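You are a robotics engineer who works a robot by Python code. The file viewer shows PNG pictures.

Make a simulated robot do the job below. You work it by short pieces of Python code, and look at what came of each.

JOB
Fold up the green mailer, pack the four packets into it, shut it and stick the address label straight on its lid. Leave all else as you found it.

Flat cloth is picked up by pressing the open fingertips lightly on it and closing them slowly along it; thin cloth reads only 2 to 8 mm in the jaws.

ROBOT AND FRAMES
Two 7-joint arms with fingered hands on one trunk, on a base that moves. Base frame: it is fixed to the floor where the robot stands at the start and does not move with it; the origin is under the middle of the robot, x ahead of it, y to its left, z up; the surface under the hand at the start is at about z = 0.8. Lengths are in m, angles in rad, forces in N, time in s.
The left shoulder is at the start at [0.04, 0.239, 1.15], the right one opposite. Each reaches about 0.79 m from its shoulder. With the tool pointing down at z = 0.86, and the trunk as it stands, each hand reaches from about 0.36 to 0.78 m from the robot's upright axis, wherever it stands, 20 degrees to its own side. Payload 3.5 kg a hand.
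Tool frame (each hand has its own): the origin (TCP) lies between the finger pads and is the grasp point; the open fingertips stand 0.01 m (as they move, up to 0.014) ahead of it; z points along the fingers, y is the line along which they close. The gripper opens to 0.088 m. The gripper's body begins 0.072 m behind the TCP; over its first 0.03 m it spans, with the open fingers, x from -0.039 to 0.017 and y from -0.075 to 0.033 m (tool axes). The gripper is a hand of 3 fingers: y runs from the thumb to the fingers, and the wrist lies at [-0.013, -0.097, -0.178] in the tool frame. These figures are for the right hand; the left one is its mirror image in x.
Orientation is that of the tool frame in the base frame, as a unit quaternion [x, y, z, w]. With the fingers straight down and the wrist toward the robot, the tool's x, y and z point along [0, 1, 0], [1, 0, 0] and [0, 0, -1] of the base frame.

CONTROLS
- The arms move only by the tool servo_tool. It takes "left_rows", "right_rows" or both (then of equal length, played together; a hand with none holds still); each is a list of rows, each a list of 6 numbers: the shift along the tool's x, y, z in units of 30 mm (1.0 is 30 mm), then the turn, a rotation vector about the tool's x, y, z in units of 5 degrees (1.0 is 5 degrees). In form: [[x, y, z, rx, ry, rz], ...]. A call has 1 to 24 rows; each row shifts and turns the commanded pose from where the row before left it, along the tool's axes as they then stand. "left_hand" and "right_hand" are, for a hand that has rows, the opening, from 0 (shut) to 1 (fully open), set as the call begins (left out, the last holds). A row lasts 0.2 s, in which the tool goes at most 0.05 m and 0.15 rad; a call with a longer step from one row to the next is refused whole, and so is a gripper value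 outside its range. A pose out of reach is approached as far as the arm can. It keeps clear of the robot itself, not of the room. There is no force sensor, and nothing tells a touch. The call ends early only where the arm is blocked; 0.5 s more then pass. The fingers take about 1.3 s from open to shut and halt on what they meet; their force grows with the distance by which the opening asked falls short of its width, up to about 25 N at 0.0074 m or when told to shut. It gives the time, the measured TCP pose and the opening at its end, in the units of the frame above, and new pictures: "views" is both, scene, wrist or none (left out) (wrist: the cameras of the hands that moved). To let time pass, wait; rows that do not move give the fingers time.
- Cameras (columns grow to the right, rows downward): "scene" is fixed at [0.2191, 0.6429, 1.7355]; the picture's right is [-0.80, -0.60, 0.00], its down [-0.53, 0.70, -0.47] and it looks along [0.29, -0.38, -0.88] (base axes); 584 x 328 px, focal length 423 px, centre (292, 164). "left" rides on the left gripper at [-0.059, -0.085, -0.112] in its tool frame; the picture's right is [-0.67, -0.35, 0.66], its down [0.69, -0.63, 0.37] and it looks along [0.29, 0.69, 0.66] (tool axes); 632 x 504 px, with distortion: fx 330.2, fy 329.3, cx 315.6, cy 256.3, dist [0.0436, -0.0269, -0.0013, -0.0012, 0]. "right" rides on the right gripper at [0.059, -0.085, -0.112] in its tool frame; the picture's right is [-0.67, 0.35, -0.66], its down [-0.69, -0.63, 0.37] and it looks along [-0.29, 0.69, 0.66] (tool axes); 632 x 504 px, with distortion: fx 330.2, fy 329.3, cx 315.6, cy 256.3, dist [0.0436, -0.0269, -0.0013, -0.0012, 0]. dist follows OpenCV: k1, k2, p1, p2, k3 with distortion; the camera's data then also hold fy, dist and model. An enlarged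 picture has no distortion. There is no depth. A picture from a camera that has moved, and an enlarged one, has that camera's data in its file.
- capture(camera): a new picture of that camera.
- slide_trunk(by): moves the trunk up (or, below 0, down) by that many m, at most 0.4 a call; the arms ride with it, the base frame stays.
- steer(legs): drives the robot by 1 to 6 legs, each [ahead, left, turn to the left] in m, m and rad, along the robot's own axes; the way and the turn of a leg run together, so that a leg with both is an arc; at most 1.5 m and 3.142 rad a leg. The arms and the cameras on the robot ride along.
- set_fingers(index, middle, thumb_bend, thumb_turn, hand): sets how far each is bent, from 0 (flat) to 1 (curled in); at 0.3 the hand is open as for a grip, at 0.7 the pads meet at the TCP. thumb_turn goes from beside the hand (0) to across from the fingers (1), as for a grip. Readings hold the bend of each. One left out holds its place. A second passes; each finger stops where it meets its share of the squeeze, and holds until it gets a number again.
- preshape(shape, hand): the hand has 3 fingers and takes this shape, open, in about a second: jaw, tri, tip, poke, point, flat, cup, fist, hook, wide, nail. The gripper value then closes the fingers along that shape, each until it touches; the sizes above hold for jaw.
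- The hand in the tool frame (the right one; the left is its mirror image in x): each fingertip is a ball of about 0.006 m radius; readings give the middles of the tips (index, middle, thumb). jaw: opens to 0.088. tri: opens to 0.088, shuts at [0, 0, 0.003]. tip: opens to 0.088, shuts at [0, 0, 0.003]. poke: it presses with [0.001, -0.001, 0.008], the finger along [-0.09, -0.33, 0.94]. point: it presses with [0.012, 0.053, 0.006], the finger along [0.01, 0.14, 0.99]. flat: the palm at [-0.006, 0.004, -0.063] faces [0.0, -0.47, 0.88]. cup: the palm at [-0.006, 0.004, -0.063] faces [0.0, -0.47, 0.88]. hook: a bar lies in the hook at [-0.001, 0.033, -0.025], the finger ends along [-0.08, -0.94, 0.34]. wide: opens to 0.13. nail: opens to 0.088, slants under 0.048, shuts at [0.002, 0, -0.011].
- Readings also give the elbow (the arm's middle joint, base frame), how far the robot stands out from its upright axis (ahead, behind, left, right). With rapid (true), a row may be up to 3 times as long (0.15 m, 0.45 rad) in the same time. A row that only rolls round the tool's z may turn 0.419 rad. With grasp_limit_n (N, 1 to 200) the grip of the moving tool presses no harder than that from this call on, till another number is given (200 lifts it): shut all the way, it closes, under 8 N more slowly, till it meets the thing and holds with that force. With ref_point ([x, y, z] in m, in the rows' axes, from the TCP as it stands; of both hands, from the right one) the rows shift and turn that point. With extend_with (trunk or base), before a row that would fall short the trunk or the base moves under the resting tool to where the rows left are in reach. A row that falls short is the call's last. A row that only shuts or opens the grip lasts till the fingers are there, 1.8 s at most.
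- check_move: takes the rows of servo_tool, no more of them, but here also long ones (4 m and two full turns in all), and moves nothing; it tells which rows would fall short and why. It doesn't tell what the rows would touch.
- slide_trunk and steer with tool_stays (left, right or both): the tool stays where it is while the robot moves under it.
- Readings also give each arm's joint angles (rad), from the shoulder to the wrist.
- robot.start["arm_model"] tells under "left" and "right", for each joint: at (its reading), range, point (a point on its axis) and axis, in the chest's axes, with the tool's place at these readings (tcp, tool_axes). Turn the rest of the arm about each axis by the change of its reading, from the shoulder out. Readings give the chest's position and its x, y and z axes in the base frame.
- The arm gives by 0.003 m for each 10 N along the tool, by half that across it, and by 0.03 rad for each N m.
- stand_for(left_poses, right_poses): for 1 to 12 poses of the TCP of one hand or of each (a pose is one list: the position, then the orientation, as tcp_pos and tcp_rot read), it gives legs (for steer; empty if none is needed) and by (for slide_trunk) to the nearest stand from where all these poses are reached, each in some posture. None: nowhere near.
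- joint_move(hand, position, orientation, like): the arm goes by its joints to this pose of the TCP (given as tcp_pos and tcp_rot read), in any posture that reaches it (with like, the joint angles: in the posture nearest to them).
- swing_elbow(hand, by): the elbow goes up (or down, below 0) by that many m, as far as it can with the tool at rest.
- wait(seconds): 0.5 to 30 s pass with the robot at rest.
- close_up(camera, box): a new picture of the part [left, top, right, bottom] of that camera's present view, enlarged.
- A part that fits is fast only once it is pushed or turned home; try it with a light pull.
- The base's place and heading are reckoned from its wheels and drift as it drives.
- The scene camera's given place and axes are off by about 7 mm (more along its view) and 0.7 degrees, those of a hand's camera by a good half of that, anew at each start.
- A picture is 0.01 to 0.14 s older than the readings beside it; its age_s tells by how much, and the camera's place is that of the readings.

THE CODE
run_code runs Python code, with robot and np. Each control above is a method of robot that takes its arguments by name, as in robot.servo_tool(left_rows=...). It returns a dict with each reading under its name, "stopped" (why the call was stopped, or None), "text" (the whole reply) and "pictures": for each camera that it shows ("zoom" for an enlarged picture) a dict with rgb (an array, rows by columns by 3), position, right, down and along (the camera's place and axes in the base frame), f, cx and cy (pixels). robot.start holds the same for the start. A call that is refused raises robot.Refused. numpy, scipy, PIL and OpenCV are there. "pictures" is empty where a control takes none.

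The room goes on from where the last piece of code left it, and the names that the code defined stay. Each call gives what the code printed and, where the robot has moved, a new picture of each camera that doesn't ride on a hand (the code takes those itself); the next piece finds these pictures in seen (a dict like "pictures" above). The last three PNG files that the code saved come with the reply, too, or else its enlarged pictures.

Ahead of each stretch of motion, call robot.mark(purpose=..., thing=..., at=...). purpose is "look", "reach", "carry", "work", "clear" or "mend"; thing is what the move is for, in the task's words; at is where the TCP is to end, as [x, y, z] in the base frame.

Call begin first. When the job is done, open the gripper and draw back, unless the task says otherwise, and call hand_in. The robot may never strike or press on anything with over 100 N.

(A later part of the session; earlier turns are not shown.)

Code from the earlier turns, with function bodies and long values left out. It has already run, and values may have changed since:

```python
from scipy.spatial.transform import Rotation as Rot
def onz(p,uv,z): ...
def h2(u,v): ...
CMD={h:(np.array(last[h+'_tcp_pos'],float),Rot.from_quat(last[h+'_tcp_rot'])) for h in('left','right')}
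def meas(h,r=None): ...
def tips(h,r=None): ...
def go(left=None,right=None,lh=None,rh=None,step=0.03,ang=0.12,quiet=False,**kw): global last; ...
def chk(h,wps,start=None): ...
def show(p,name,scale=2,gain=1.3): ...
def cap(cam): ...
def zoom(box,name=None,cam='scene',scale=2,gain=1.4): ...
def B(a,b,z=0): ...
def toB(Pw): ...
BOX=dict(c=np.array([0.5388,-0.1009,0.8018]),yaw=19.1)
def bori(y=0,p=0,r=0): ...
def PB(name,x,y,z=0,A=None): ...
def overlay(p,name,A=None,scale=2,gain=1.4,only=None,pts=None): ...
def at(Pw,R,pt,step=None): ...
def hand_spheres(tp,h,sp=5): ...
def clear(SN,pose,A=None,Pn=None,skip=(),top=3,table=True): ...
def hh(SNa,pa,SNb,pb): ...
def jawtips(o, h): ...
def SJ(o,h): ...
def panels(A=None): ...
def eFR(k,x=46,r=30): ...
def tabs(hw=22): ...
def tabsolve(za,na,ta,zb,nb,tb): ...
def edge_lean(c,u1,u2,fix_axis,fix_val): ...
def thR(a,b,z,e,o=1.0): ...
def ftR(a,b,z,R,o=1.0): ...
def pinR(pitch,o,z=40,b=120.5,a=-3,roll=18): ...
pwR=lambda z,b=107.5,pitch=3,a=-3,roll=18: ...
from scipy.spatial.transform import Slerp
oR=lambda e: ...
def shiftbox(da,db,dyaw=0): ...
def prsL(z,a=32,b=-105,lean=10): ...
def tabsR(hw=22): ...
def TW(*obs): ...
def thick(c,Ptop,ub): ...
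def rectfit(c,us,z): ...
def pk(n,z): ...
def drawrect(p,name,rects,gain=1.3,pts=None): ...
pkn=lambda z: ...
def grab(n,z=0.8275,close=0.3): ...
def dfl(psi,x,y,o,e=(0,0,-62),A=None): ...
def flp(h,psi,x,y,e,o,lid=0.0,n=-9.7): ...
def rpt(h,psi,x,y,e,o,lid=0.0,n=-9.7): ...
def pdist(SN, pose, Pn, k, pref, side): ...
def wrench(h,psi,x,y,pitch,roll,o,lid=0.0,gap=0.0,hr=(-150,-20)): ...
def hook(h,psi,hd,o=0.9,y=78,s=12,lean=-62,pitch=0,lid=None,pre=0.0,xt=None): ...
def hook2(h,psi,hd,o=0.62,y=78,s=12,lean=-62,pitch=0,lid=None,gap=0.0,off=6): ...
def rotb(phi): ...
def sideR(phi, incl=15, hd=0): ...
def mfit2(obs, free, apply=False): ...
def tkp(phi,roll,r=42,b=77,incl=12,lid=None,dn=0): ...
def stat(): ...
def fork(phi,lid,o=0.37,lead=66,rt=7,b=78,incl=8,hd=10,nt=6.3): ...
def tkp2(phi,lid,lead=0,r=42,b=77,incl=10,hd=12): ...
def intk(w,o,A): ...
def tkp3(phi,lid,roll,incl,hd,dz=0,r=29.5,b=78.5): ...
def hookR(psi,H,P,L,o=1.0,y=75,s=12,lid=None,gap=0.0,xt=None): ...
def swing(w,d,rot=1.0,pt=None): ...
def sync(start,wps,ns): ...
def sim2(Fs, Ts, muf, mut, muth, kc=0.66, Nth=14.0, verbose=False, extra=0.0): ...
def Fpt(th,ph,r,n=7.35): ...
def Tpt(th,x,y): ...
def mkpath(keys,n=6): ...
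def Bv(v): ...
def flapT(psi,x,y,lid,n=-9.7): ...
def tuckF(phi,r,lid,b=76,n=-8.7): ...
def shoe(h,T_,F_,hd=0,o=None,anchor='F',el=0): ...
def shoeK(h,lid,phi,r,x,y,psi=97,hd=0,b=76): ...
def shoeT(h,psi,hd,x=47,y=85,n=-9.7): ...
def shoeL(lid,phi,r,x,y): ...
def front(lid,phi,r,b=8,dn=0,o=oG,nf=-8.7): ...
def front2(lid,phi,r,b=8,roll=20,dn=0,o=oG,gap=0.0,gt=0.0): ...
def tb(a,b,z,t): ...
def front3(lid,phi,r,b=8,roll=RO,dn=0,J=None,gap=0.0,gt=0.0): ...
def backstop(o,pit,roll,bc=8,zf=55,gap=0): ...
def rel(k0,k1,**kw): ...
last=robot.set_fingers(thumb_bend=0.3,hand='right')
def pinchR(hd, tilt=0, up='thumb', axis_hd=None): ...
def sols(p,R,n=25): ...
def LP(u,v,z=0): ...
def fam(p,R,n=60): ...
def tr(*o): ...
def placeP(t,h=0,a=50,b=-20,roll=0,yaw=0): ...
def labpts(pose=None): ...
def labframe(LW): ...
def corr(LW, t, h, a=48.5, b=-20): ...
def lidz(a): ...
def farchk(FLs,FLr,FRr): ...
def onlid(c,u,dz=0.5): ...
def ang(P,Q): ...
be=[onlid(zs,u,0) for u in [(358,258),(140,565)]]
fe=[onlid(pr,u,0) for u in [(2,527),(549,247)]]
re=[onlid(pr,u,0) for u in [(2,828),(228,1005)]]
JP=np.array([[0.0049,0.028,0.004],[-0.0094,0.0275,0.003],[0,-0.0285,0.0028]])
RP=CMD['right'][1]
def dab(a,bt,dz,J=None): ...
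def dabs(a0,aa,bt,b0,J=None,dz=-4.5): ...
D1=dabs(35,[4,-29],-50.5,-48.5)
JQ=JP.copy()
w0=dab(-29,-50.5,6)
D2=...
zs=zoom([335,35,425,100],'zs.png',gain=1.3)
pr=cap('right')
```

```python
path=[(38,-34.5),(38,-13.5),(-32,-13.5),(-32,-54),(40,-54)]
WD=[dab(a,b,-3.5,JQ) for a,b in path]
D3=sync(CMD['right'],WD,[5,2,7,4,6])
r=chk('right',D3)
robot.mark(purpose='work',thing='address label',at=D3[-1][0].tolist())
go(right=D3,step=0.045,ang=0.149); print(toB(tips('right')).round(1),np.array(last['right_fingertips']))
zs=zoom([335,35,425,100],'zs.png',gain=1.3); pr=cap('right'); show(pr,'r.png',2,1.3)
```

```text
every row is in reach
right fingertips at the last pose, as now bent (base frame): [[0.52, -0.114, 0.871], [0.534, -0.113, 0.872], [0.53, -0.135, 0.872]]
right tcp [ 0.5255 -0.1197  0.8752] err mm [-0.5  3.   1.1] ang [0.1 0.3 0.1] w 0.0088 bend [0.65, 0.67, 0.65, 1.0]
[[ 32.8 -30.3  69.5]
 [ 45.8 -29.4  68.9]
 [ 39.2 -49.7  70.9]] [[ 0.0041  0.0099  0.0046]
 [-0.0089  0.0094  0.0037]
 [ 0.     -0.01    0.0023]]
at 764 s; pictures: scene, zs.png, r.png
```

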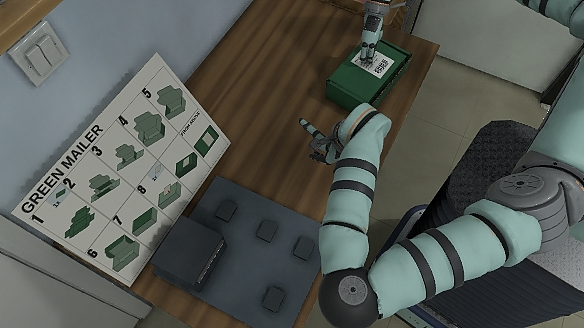

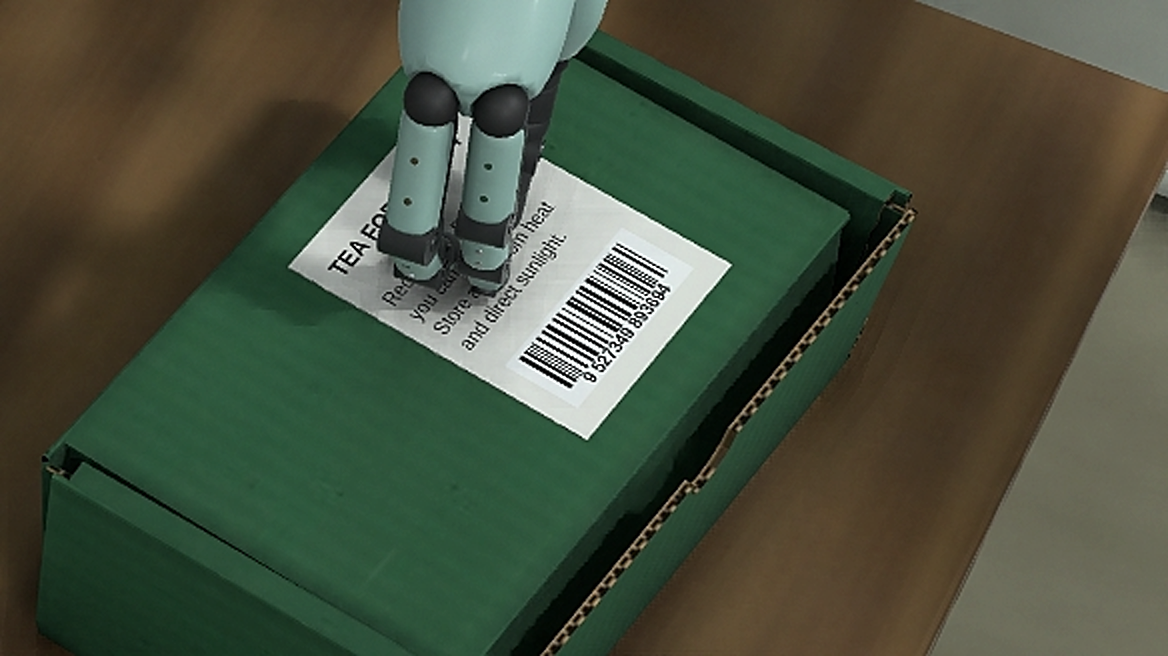

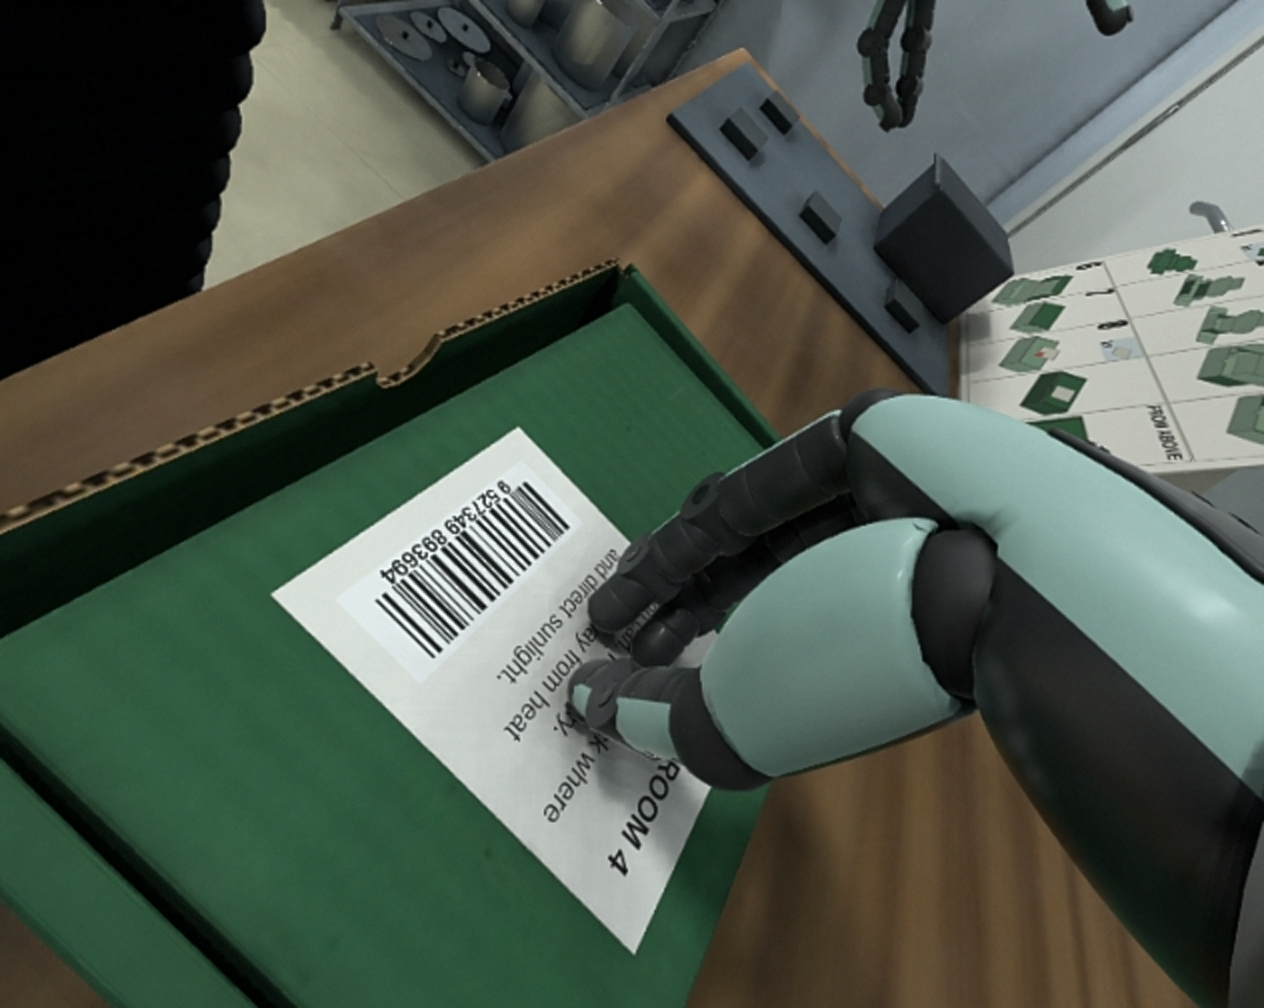

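```python
z1=zoom([315,30,430,125],'z1.png',gain=1.7); z2=zoom([318,70,378,115],'z2.png',gain=2.2); pl=cap('left'); show(pl,'l.png',2,1.5)
```

```text
at 764 s; pictures: z1.png, z2.png, l.png
```

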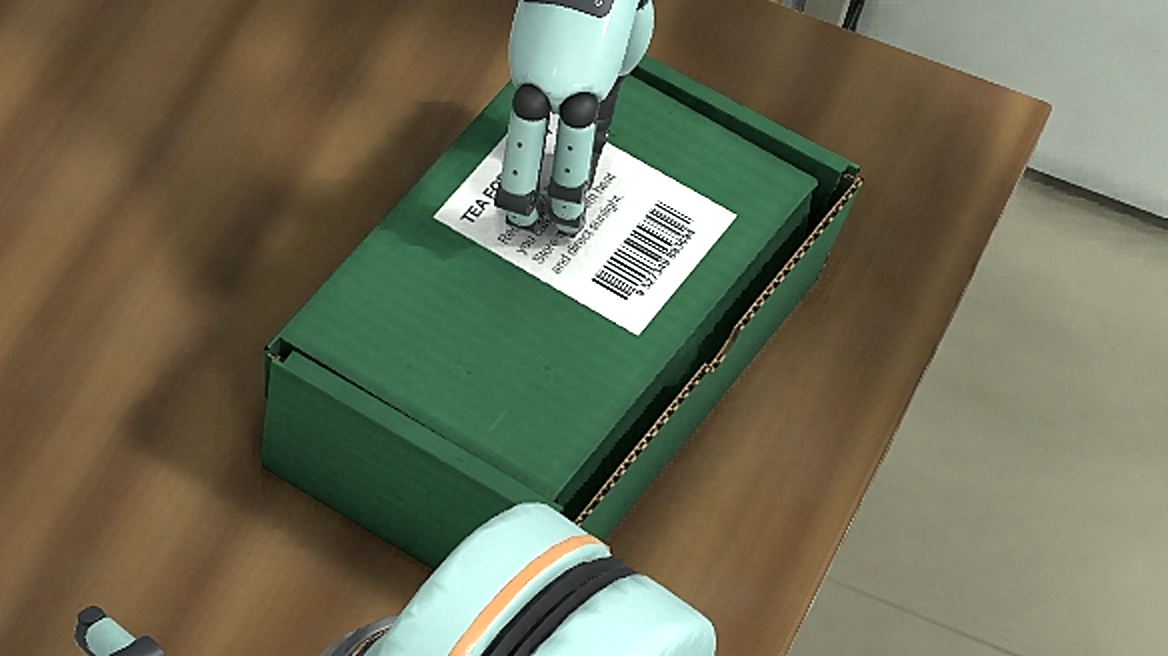

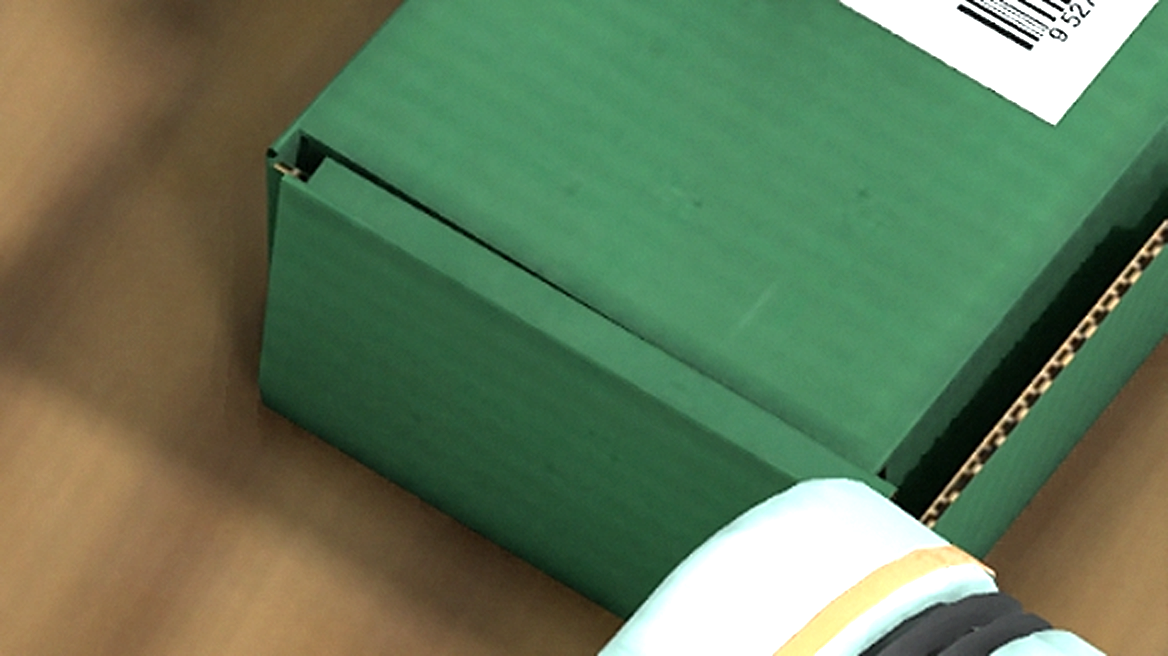

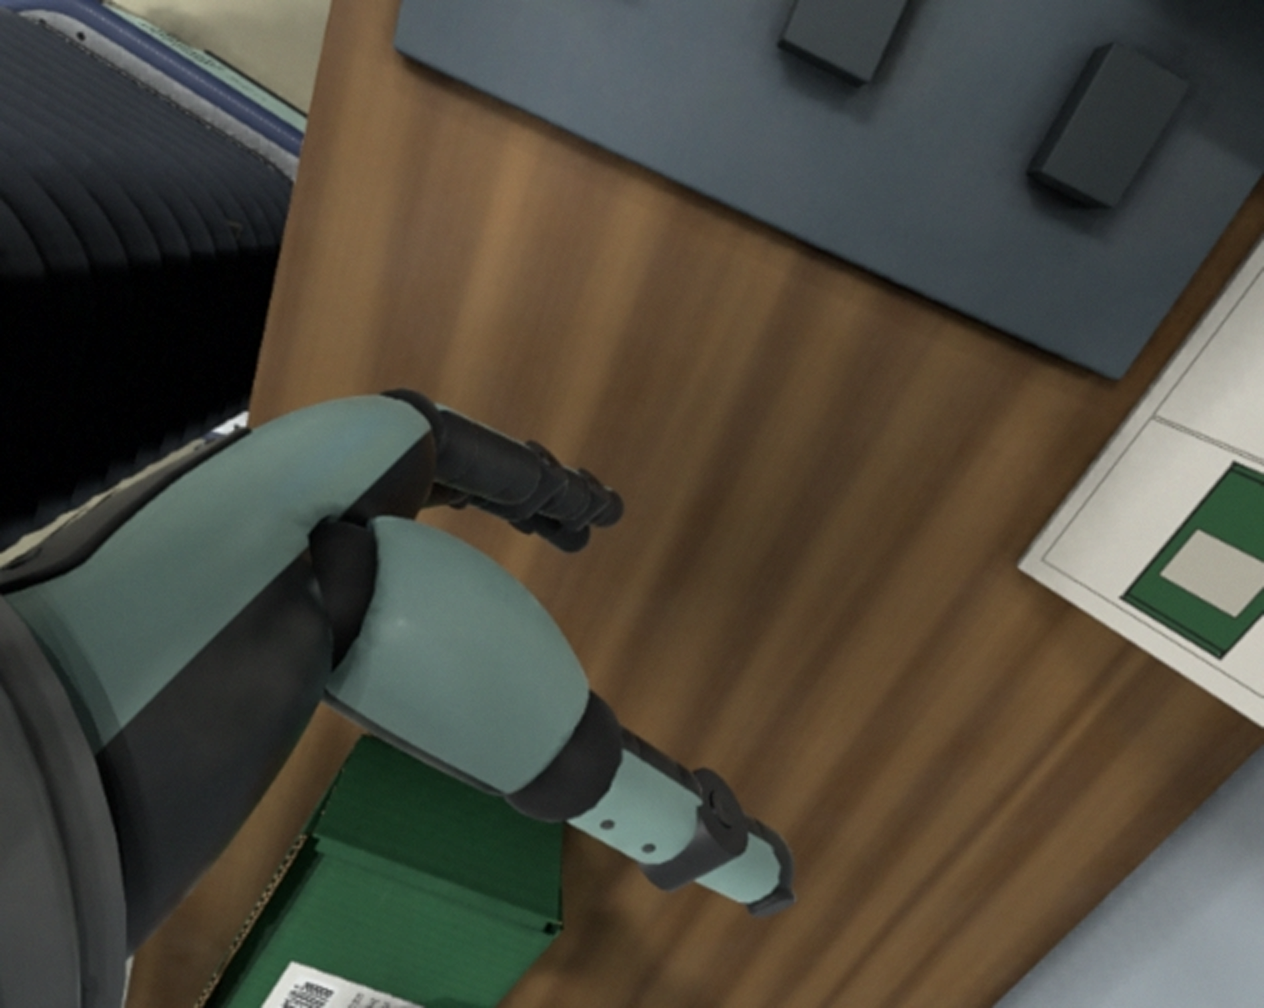

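```python
print({k:PB(k,*q).round(1).tolist() for k,q in (('L1',(66.2,-65,-1.35)),('R1',(66.2,65,-1.35)),('Bk',(65.5,108.3,-1.35)),('F',(63.7,11,-1.35)))})
Ft=[(63.7,-100,-1.35),(63.7,100,-1.35)]
obs=[(z2,'L1',(0,-65,-2.7),(262,400)),(z2,'L1',[(-1,-65,-2.7),(-1,65,-2.7)],(622,615)),(z2,'L1',(66.2,-65,-2.0),(284,178)),(z2,'L1',[(66.2,-65,-2.7),(66.2,65,-2.7)],(790,484)),
(z2,'Bk',(65.5,108.3,-1.35),(271,153)),(zs,'R1',(66.2,-65,-1.35),(910,197)),
(zs,'F',(63.7,11,-1.35),(735,432)),(zs,'F',(63.7,-11,-1.35),(690,486)),(pr,'F',(63.7,11,-1.35),(372,368)),(pr,'F',(63.7,-11,-1.35),(440,335)),(zs,'F',(63.7,108.3,-1.35),(914,212)),(pr,'F',(63.7,-108.3,-1.35),(618,261)),(pr,'F',Ft,(10,519)),
(zs,'F',[(-1.5,-100,-2.7),(-1.5,100,-2.7)],(612,652)),(zs,'F',[(-1.5,-100,-2.7),(-1.5,100,-2.7)],(848,358)),
(zs,'Lid',(123.5,-100.5,-2.7),(848,212)),(z2,'Lid',(123.5,100.5,-2.7),(886,468)),(pr,'Lid',(123.5,100.5,-2.7),(630,304)),(pr,'Lid',[(123.5,-100.5,-2.7),(123.5,100.5,-2.7)],(2,640)),(z2,'Lid',(0,100.5,-2.7),(301,128))]
print(PB('R1',66.2,-65,-1.35),PB('L1',0,-65,-2.7))
Wf=mfit2(obs,['x','y','z','yaw','Lid','Bk','F'])
for nm,o in (('notchR',((zs,(735,432)),(pr,(372,368)))),('notchL',((zs,(690,486)),(pr,(440,335)))),('lidFL',((z2,(886,468)),(pr,(630,304)))),('labNL',((zs,(588,440)),(pr,(520,428)))),('labNR',((zs,(733,265)),(pr,(271,596))))):
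    X,e=tr(*o); print(nm,toB(X).round(1),e)
```

```text
{'L1': [65.0, 111.0, 64.9], 'R1': [65.0, -110.8, 64.9], 'Bk': [68.6, 108.3, 65.4], 'F': [-67.9, -11.0, 63.7]}
[ -65.     -110.7966   64.8988] [ 65.     111.7999  -1.3122]
{'x': 25.5, 'y': -15.6, 'z': -1.4, 'yaw': -4.9, 'Lid': 96.0, 'Bk': 87.5, 'F': 87.3} res mm 2.6
notchR [-46.4 -23.   62. ] [0.4 0.4]
notchL [-44.7   0.5  62.8] [0.1 0.1]
lidFL [-22.6  84.9  59.9] [1.4 1.4]
labNL [-14.2  -1.   60.5] [0.4 0.4]
labNR [-20.4 -77.   60.5] [0.3 0.3]
at 764 s; pictures: none, as the robot has not moved
```

```python
Wf=mfit2(obs,['x','y','z','yaw','Lid','Bk','F'],apply=True); BOX['c']=BOX['c']+[0,0,-0.0014]; print(BOX,toB(tips('right')).round(1))
pr_,Rr_=CMD['right']; t0=toB(pr_); print(t0.round(1))
JQ=np.array(last['right_fingertips']); SQ=hand_spheres(JQ,'right')
lab_b=11.2-38; d=np.array([37-toB(tips('right'))[:,0].mean(),lab_b-toB(pr_)[1]-1.5,0]); print(d)
def rr(da,db,dz,R=None): return (B(t0[0]+da,t0[1]+db,t0[2]+dz),R or Rr_)
RB=bori(82,0,0)
def back(gap,z=55,b=20):
    w=at(B(70,b,z),RB,JQ[0])[:2]; g=min(pdist(SQ,w,panels(),'Bk',[n],-1)[0] for n in ('idx','th'))
    for i in range(4):
        w=(w[0]+Bv([(gap-g)/1000,0,0]),RB); g=min(pdist(SQ,w,panels(),'Bk',[n],-1)[0] for n in ('idx','th'))
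    return w
wb=back(4); print(toB(wb[0]+RB.apply(JQ)).round(1),clear(SQ,wb,top=3))
sb=Slerp([0,1],Rot.concatenate([Rr_,RB]))
PR1=[rr(0,0,7),rr(d[0]*0.85,d[1],8),rr(d[0],d[1],3),rr(d[0],d[1],-2.5),rr(d[0],d[1],-2.5),rr(d[0],d[1],-2.5)]
PR2=[rr(d[0]+3,d[1]+2,12),rr(d[0]+25,d[1]+18,17,sb(0.4)),(wb[0]+Bv([0.003,-0.006,0.026]),sb(0.85)),(wb[0]+Bv([0.003,0,0.010]),RB),wb]
print([clear(SQ,w,top=1)[0][0] for w in PR2]); r=chk('right',PR1+PR2)
oL=0.35; JL2=jawtips(oL,'left'); JL2[:,2]=[0.0032,0.0035,0.0025]; SL2=hand_spheres(JL2,'left')
RF=pinchR(BOX['yaw']-3,12)
wf=at(B(PB('F',55,0,-2.7)[0]-6-4,27,55),RF,JL2[0])[:2]; print(toB(wf[0]+RF.apply(JL2)).round(1),clear(SL2,wf,top=3),hh(SL2,wf,SQ,wb))
sl_=Slerp([0,1],Rot.concatenate([CMD['left'][1],RF]))
PL=sync(CMD['left'],[(np.array([0.43,0.08,0.94]),sl_(0.5)),(wf[0]+Bv([-0.02,0.025,0.012]),sl_(0.95)),wf],[4,4,3])
print([clear(SL2,w,top=1)[0][0] for w in PL],[clear(SJ(1.0,'left'),w,top=1)[0][0] for w in PL[:6]]); r=chk('left',PL+[(wf[0]+Bv([0.02,0,0]),RF)])
```

```text
{'x': 25.5, 'y': -15.6, 'z': -1.4, 'yaw': -4.9, 'Lid': 96.0, 'Bk': 87.5, 'F': 87.3} res mm 2.6
{'c': array([ 0.5095, -0.0988,  0.8004]), 'yaw': -0.19028700536301013} [[  9.7 -11.9  70.9]
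 [ 22.6  -9.9  70.3]
 [ 17.7 -30.7  72.3]]
[ 16.6 -23.8  73.7]
[20.3001 -4.4925  0.    ]
[[81.6 20.  55. ]
 [94.4 17.7 55.9]
 [82.9 -0.3 57.3]] [(3.9, 'th2', 'Bk'), (5.9, 'th1', 'Lid'), (51.3, 'idx3', 'base')]
[8.3, 12.4, 14.3, 7.4, 3.9]
every row is in reach
right fingertips at the last pose, as now bent (base frame): [[0.591, -0.079, 0.857], [0.605, -0.082, 0.857], [0.593, -0.099, 0.858]]
[[-80.8  27.   55. ]
 [-81.2  12.7  54.8]
 [-72.7  21.2  97.6]] [(3.9, 'idx3', 'F'), (16.7, 'idx3', 'Tk'), (20.0, 'idx3', 'Lid')] (122.8, 'th2', 'cam')
[132.0, 123.9, 109.1, 74.7, 46.8, 30.2, 24.1, 23.9, 17.0, 10.4, 3.9] [111.6, 103.6, 95.7, 64.0, 35.7, 23.7]
every row is in reach
left fingertips at the last pose, as now bent (base frame): [[0.446, -0.072, 0.831], [0.445, -0.086, 0.828], [0.464, -0.078, 0.927]]
at 764 s; pictures: scene
```

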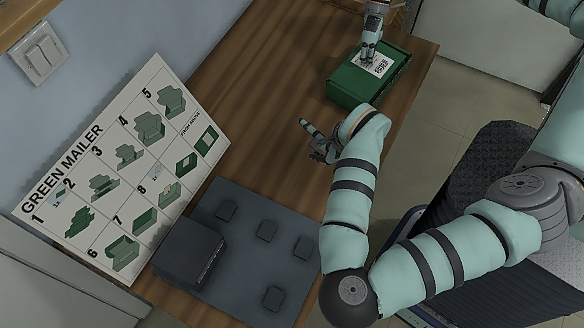

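```python
RB=bori(85,0,0); wb=back(4,b=33); sb=Slerp([0,1],Rot.concatenate([Rr_,RB]))
PR2=[rr(d[0]+3,d[1]+2,12),rr(d[0]+24,d[1]+24,17,sb(0.4)),(wb[0]+Bv([0.003,-0.008,0.026]),sb(0.85)),(wb[0]+Bv([0.003,0,0.010]),RB),wb]
wf=at(B(PB('F',55,0,-2.7)[0]-6-5,31,55)-np.array([0.0025,0,0]),RF,JL2[0])[:2]
PL=sync(CMD['left'],[(np.array([0.43,0.08,0.94]),sl_(0.5)),(wf[0]+Bv([-0.02,0.025,0.012]),sl_(0.95)),wf],[4,4,3])
print(toB(wb[0]+RB.apply(JQ)).round(1),[clear(SQ,w,top=1)[0][0] for w in PR2])
robot.mark(purpose='mend',thing='front and back wall of the green mailer',at=wb[0].tolist())
go(left=PL,right=PR1+PR2,lh=oL*88/130,step=0.045,ang=0.149,grasp_limit_n=200)
print(toB(tips('left')).round(1),toB(tips('right')).round(1),last['left_joint angles'])
zs=zoom([315,30,430,125],'zs.png',gain=1.6); pr=cap('right'); overlay(pr,'r.png',gain=1.4,only=['Lid','F','Bk','L2','R2']); pl=cap('left'); overlay(pl,'l.png',gain=1.4,only=['Lid','F','Bk','L2','R2'])
```

```text
[[80.8 33.  55. ]
 [93.7 31.4 55.9]
 [83.1 12.8 57.3]] [8.3, 12.3, 13.8, 6.6, 3.9]
left tcp [ 0.4285 -0.073   0.8782] err mm [ 2.2 -0.2  1.2] ang [0.2 0.1 0.3] w 0.0317 bend [0.56, 0.56, 0.55, 1.0]
right tcp [ 0.596  -0.0802  0.8743] err mm [ 2.5 -3.9 14.3] ang [-0.1 -0.2 -0.2] w 0.01 bend [0.72, 0.71, 0.64, 1.0]
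[[-81.9  30.4  56.7]
 [-83.   16.5  57.1]
 [-74.6  25.5 100. ]] [[82.7 22.5 72.7]
 [96.5 24.2 72. ]
 [87.1  9.3 72.4]] [1.307, 0.202, -1.438, 1.852, 1.19, -2.166, -0.585]
at 767 s; pictures: scene, zs.png, r.png, l.png
```

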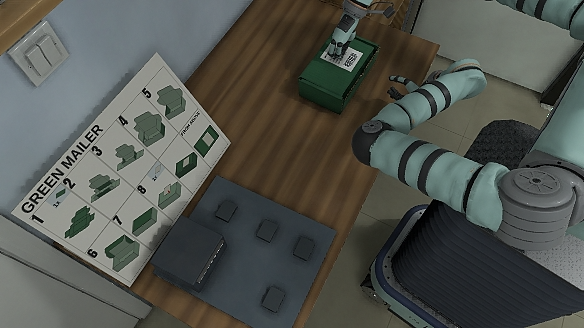

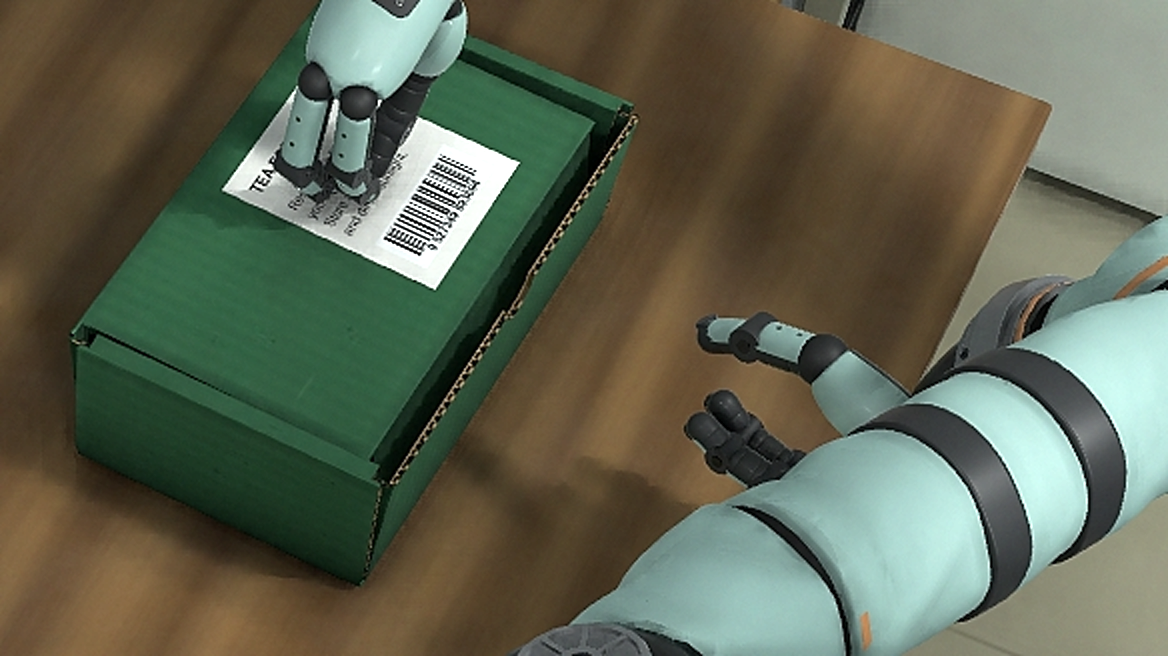

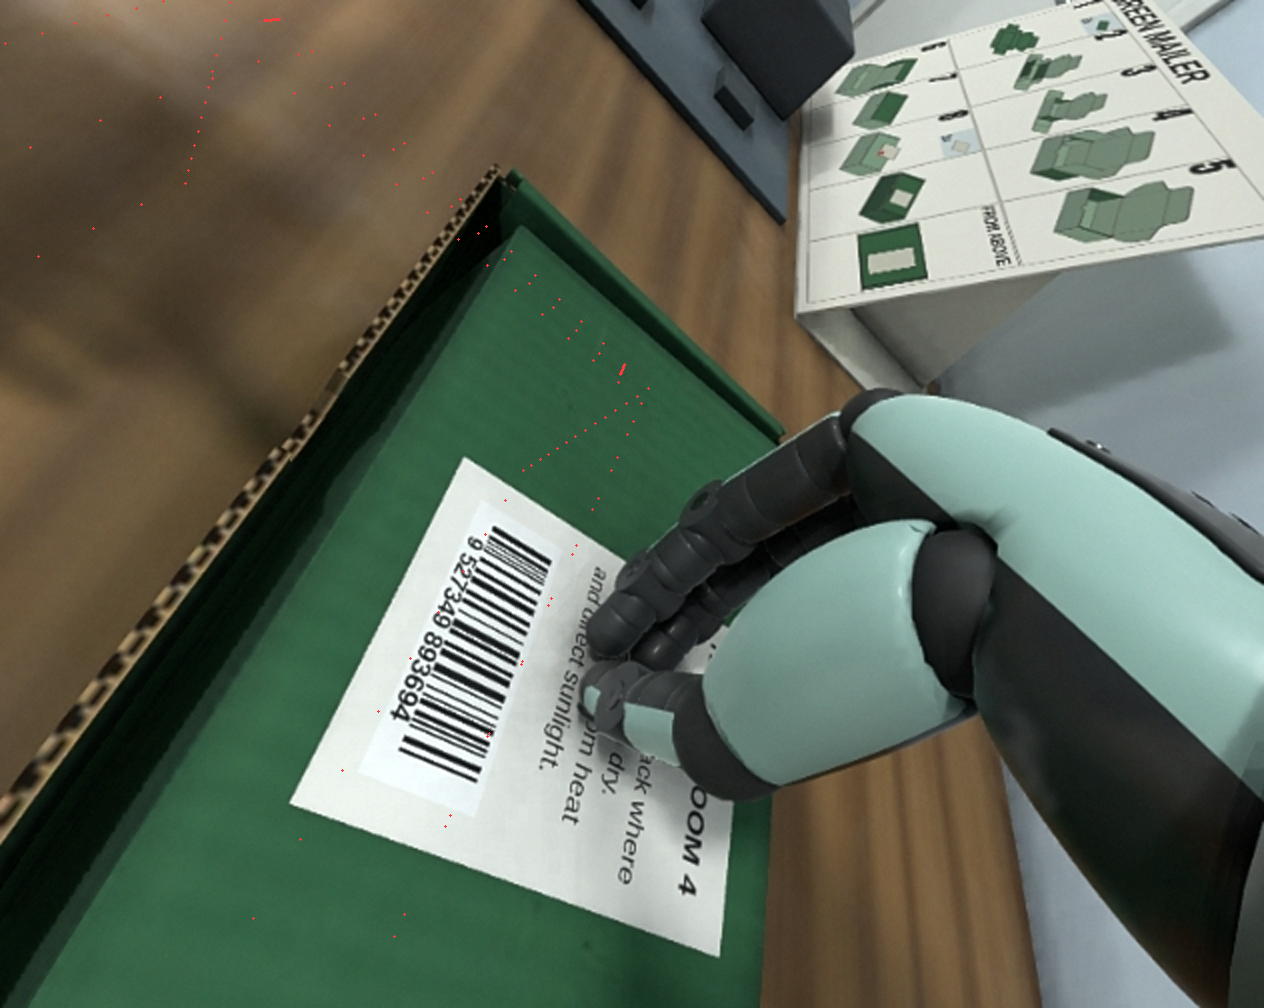

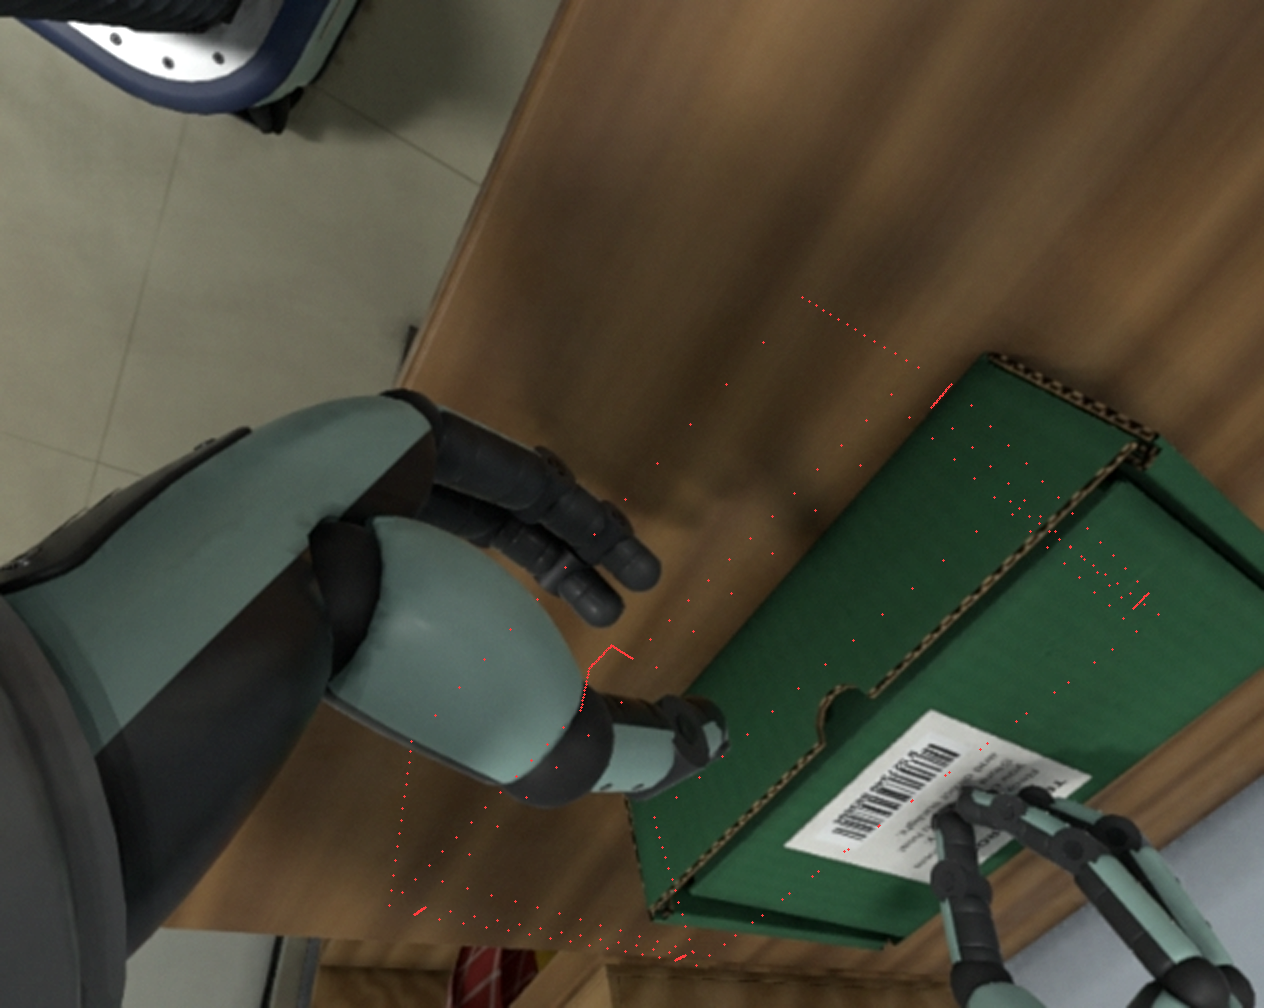

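```python
print(np.array(last['right_fingertips']))
z1=zoom([260,280,380,390],'z1.png','right',gain=1.5); z2=zoom([440,370,560,460],'z2.png','left',gain=1.6); z3=zoom([315,45,365,75],'z3.png',gain=1.5)
```

```text
[[ 0.0041  0.0033  0.0012]
 [-0.0095  0.0062  0.0019]
 [-0.0015 -0.0095  0.0015]]
at 767 s; pictures: z1.png, z2.png, z3.png
```

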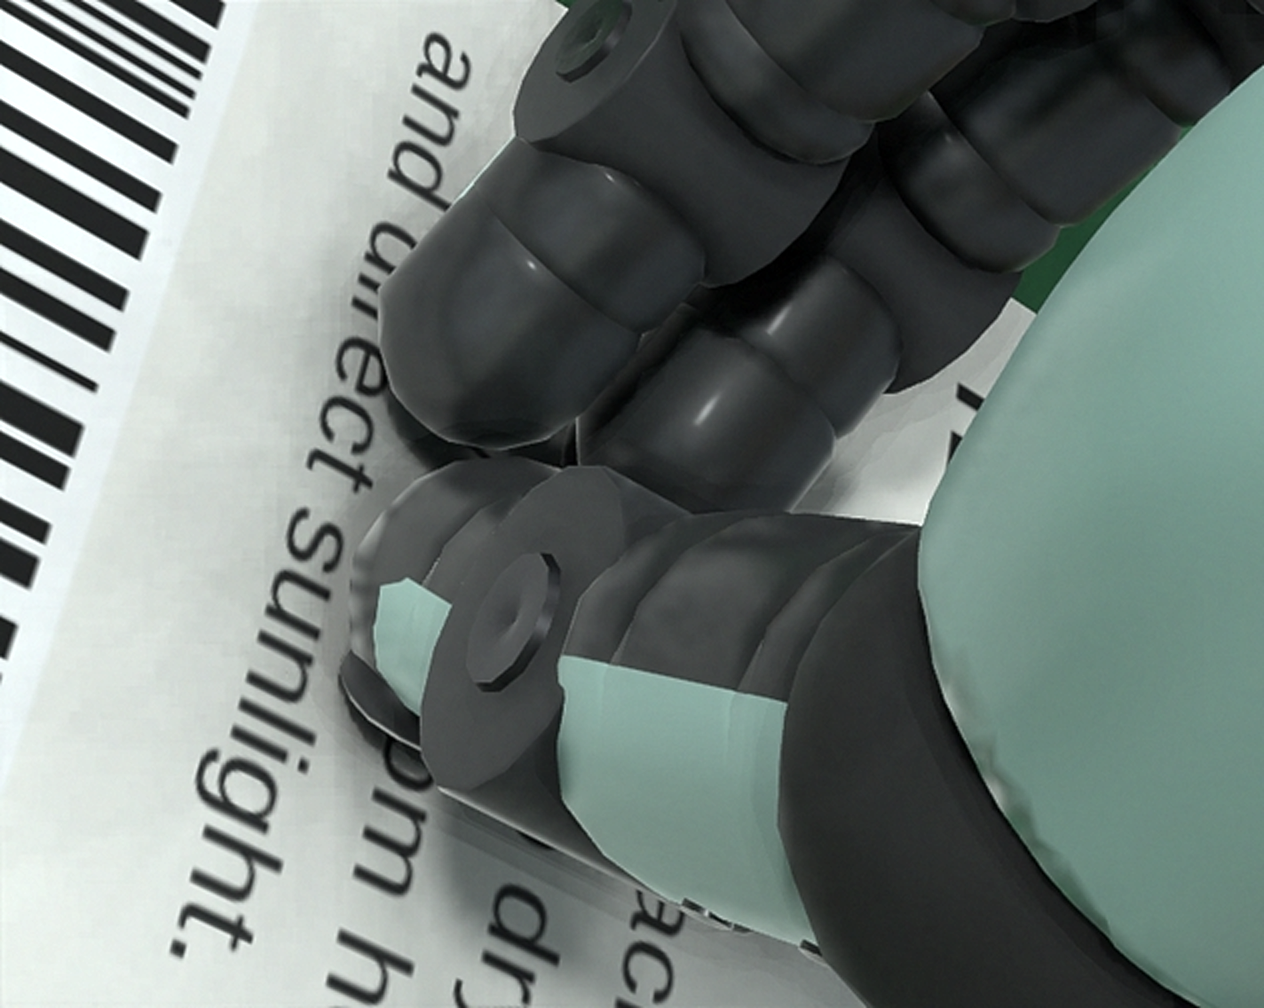

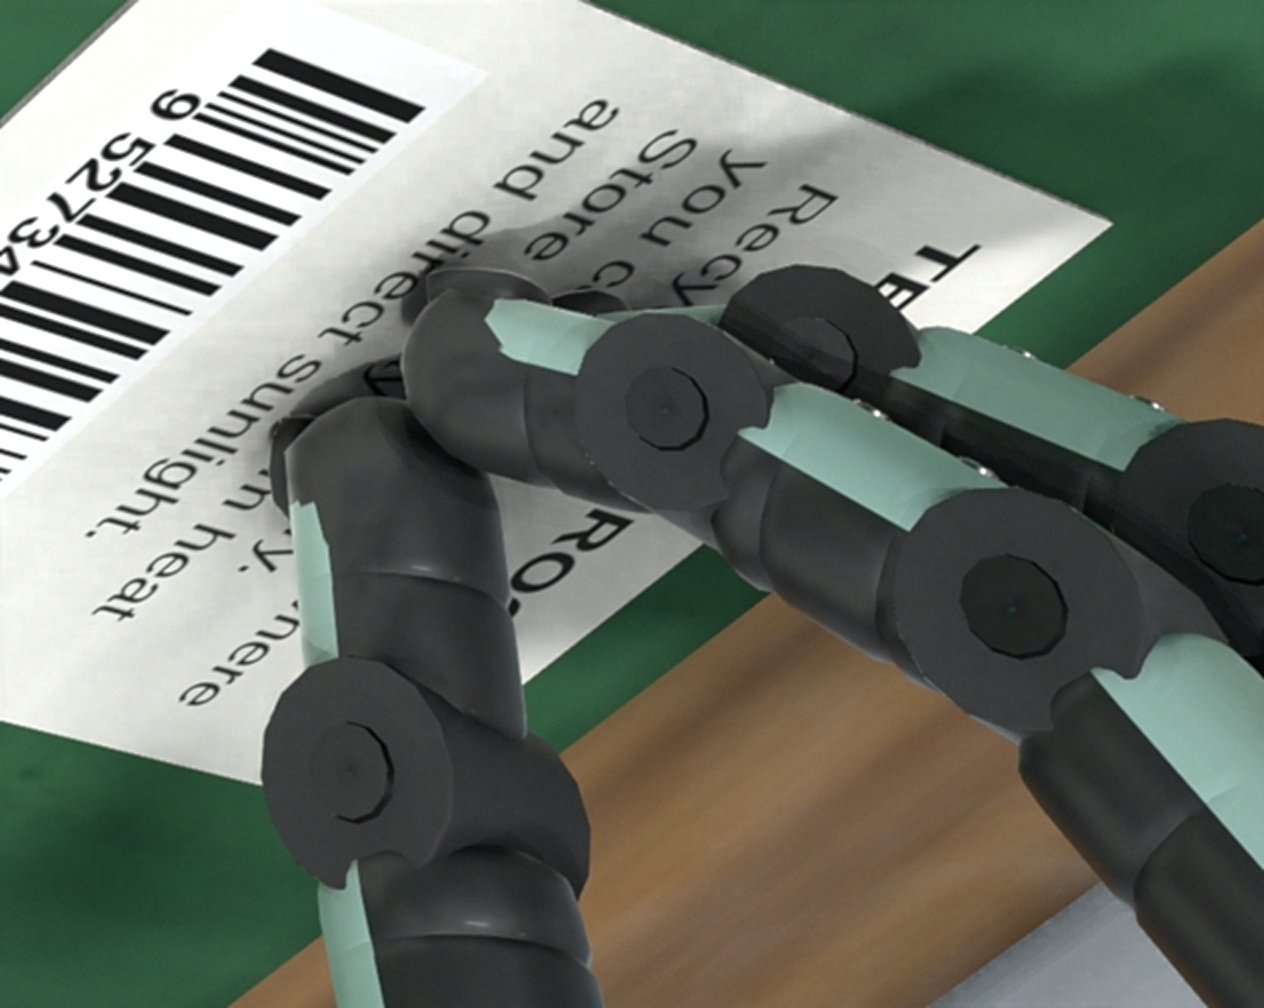

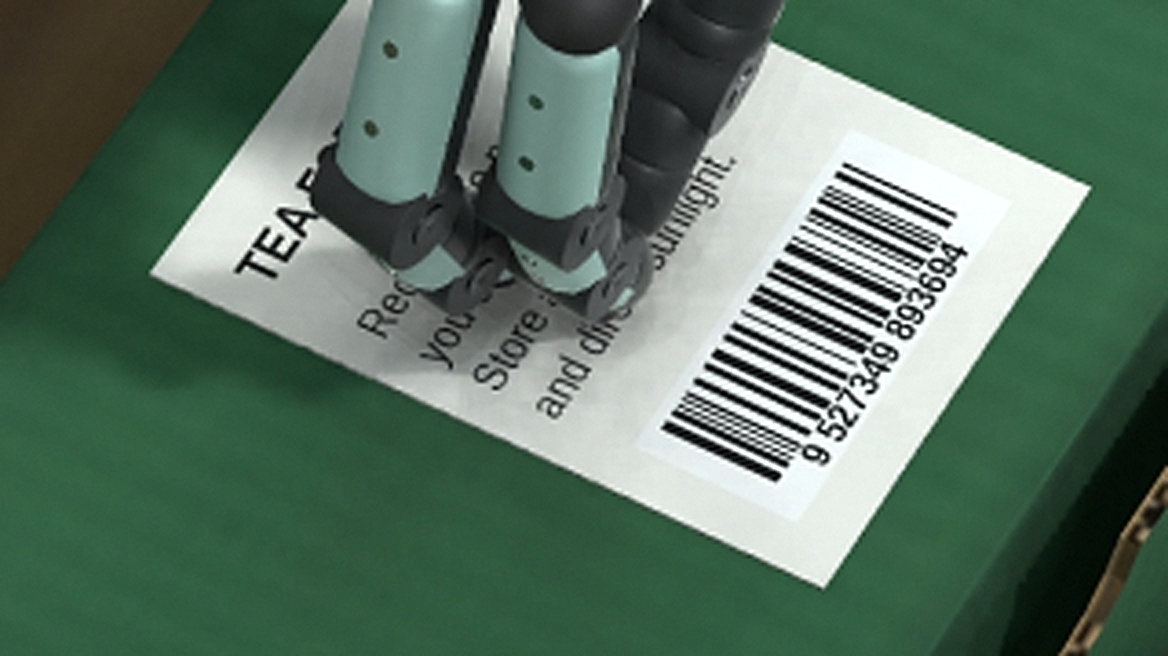

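```python
p,R=CMD['right']; pm=meas('right')[0]; w1=(pm+[-0.001,0.002,-0.002],R); w2=(pm+[-0.001,0.002,0.001],R); w3=(pm+[-0.001,0.002,0.012],R)
robot.mark(purpose='mend',thing='lid of the green mailer',at=w3[0].tolist())
go(right=[w1,w1,w2,w2,w2,(w2[0]+[0,0,0.005],R),w3],rh=0.55,step=0.045,ang=0.149); print(np.array(last['right_fingertips']),toB(tips('right')).round(1))
zs=zoom([290,25,405,120],'zs.png',gain=1.6); pr=cap('right'); show(pr,'r.png',2,1.4); pl=cap('left'); show(pl,'l.png',2,1.5)
```

```text
right tcp [ 0.5942 -0.0777  0.8869] err mm [-0.8  0.5  0.6] ang [ 0.3  0.1 -0.1] w 0.0488 bend [0.48, 0.48, 0.48, 1.0]
[[ 0.0058  0.0293  0.0033]
 [-0.0088  0.0298  0.0026]
 [ 0.0006 -0.0307  0.0018]] [[81.5 51.1 83.4]
 [96.1 50.3 84.1]
 [81.3 -9.1 84.5]]
at 770 s; pictures: scene, zs.png, r.png, l.png
```

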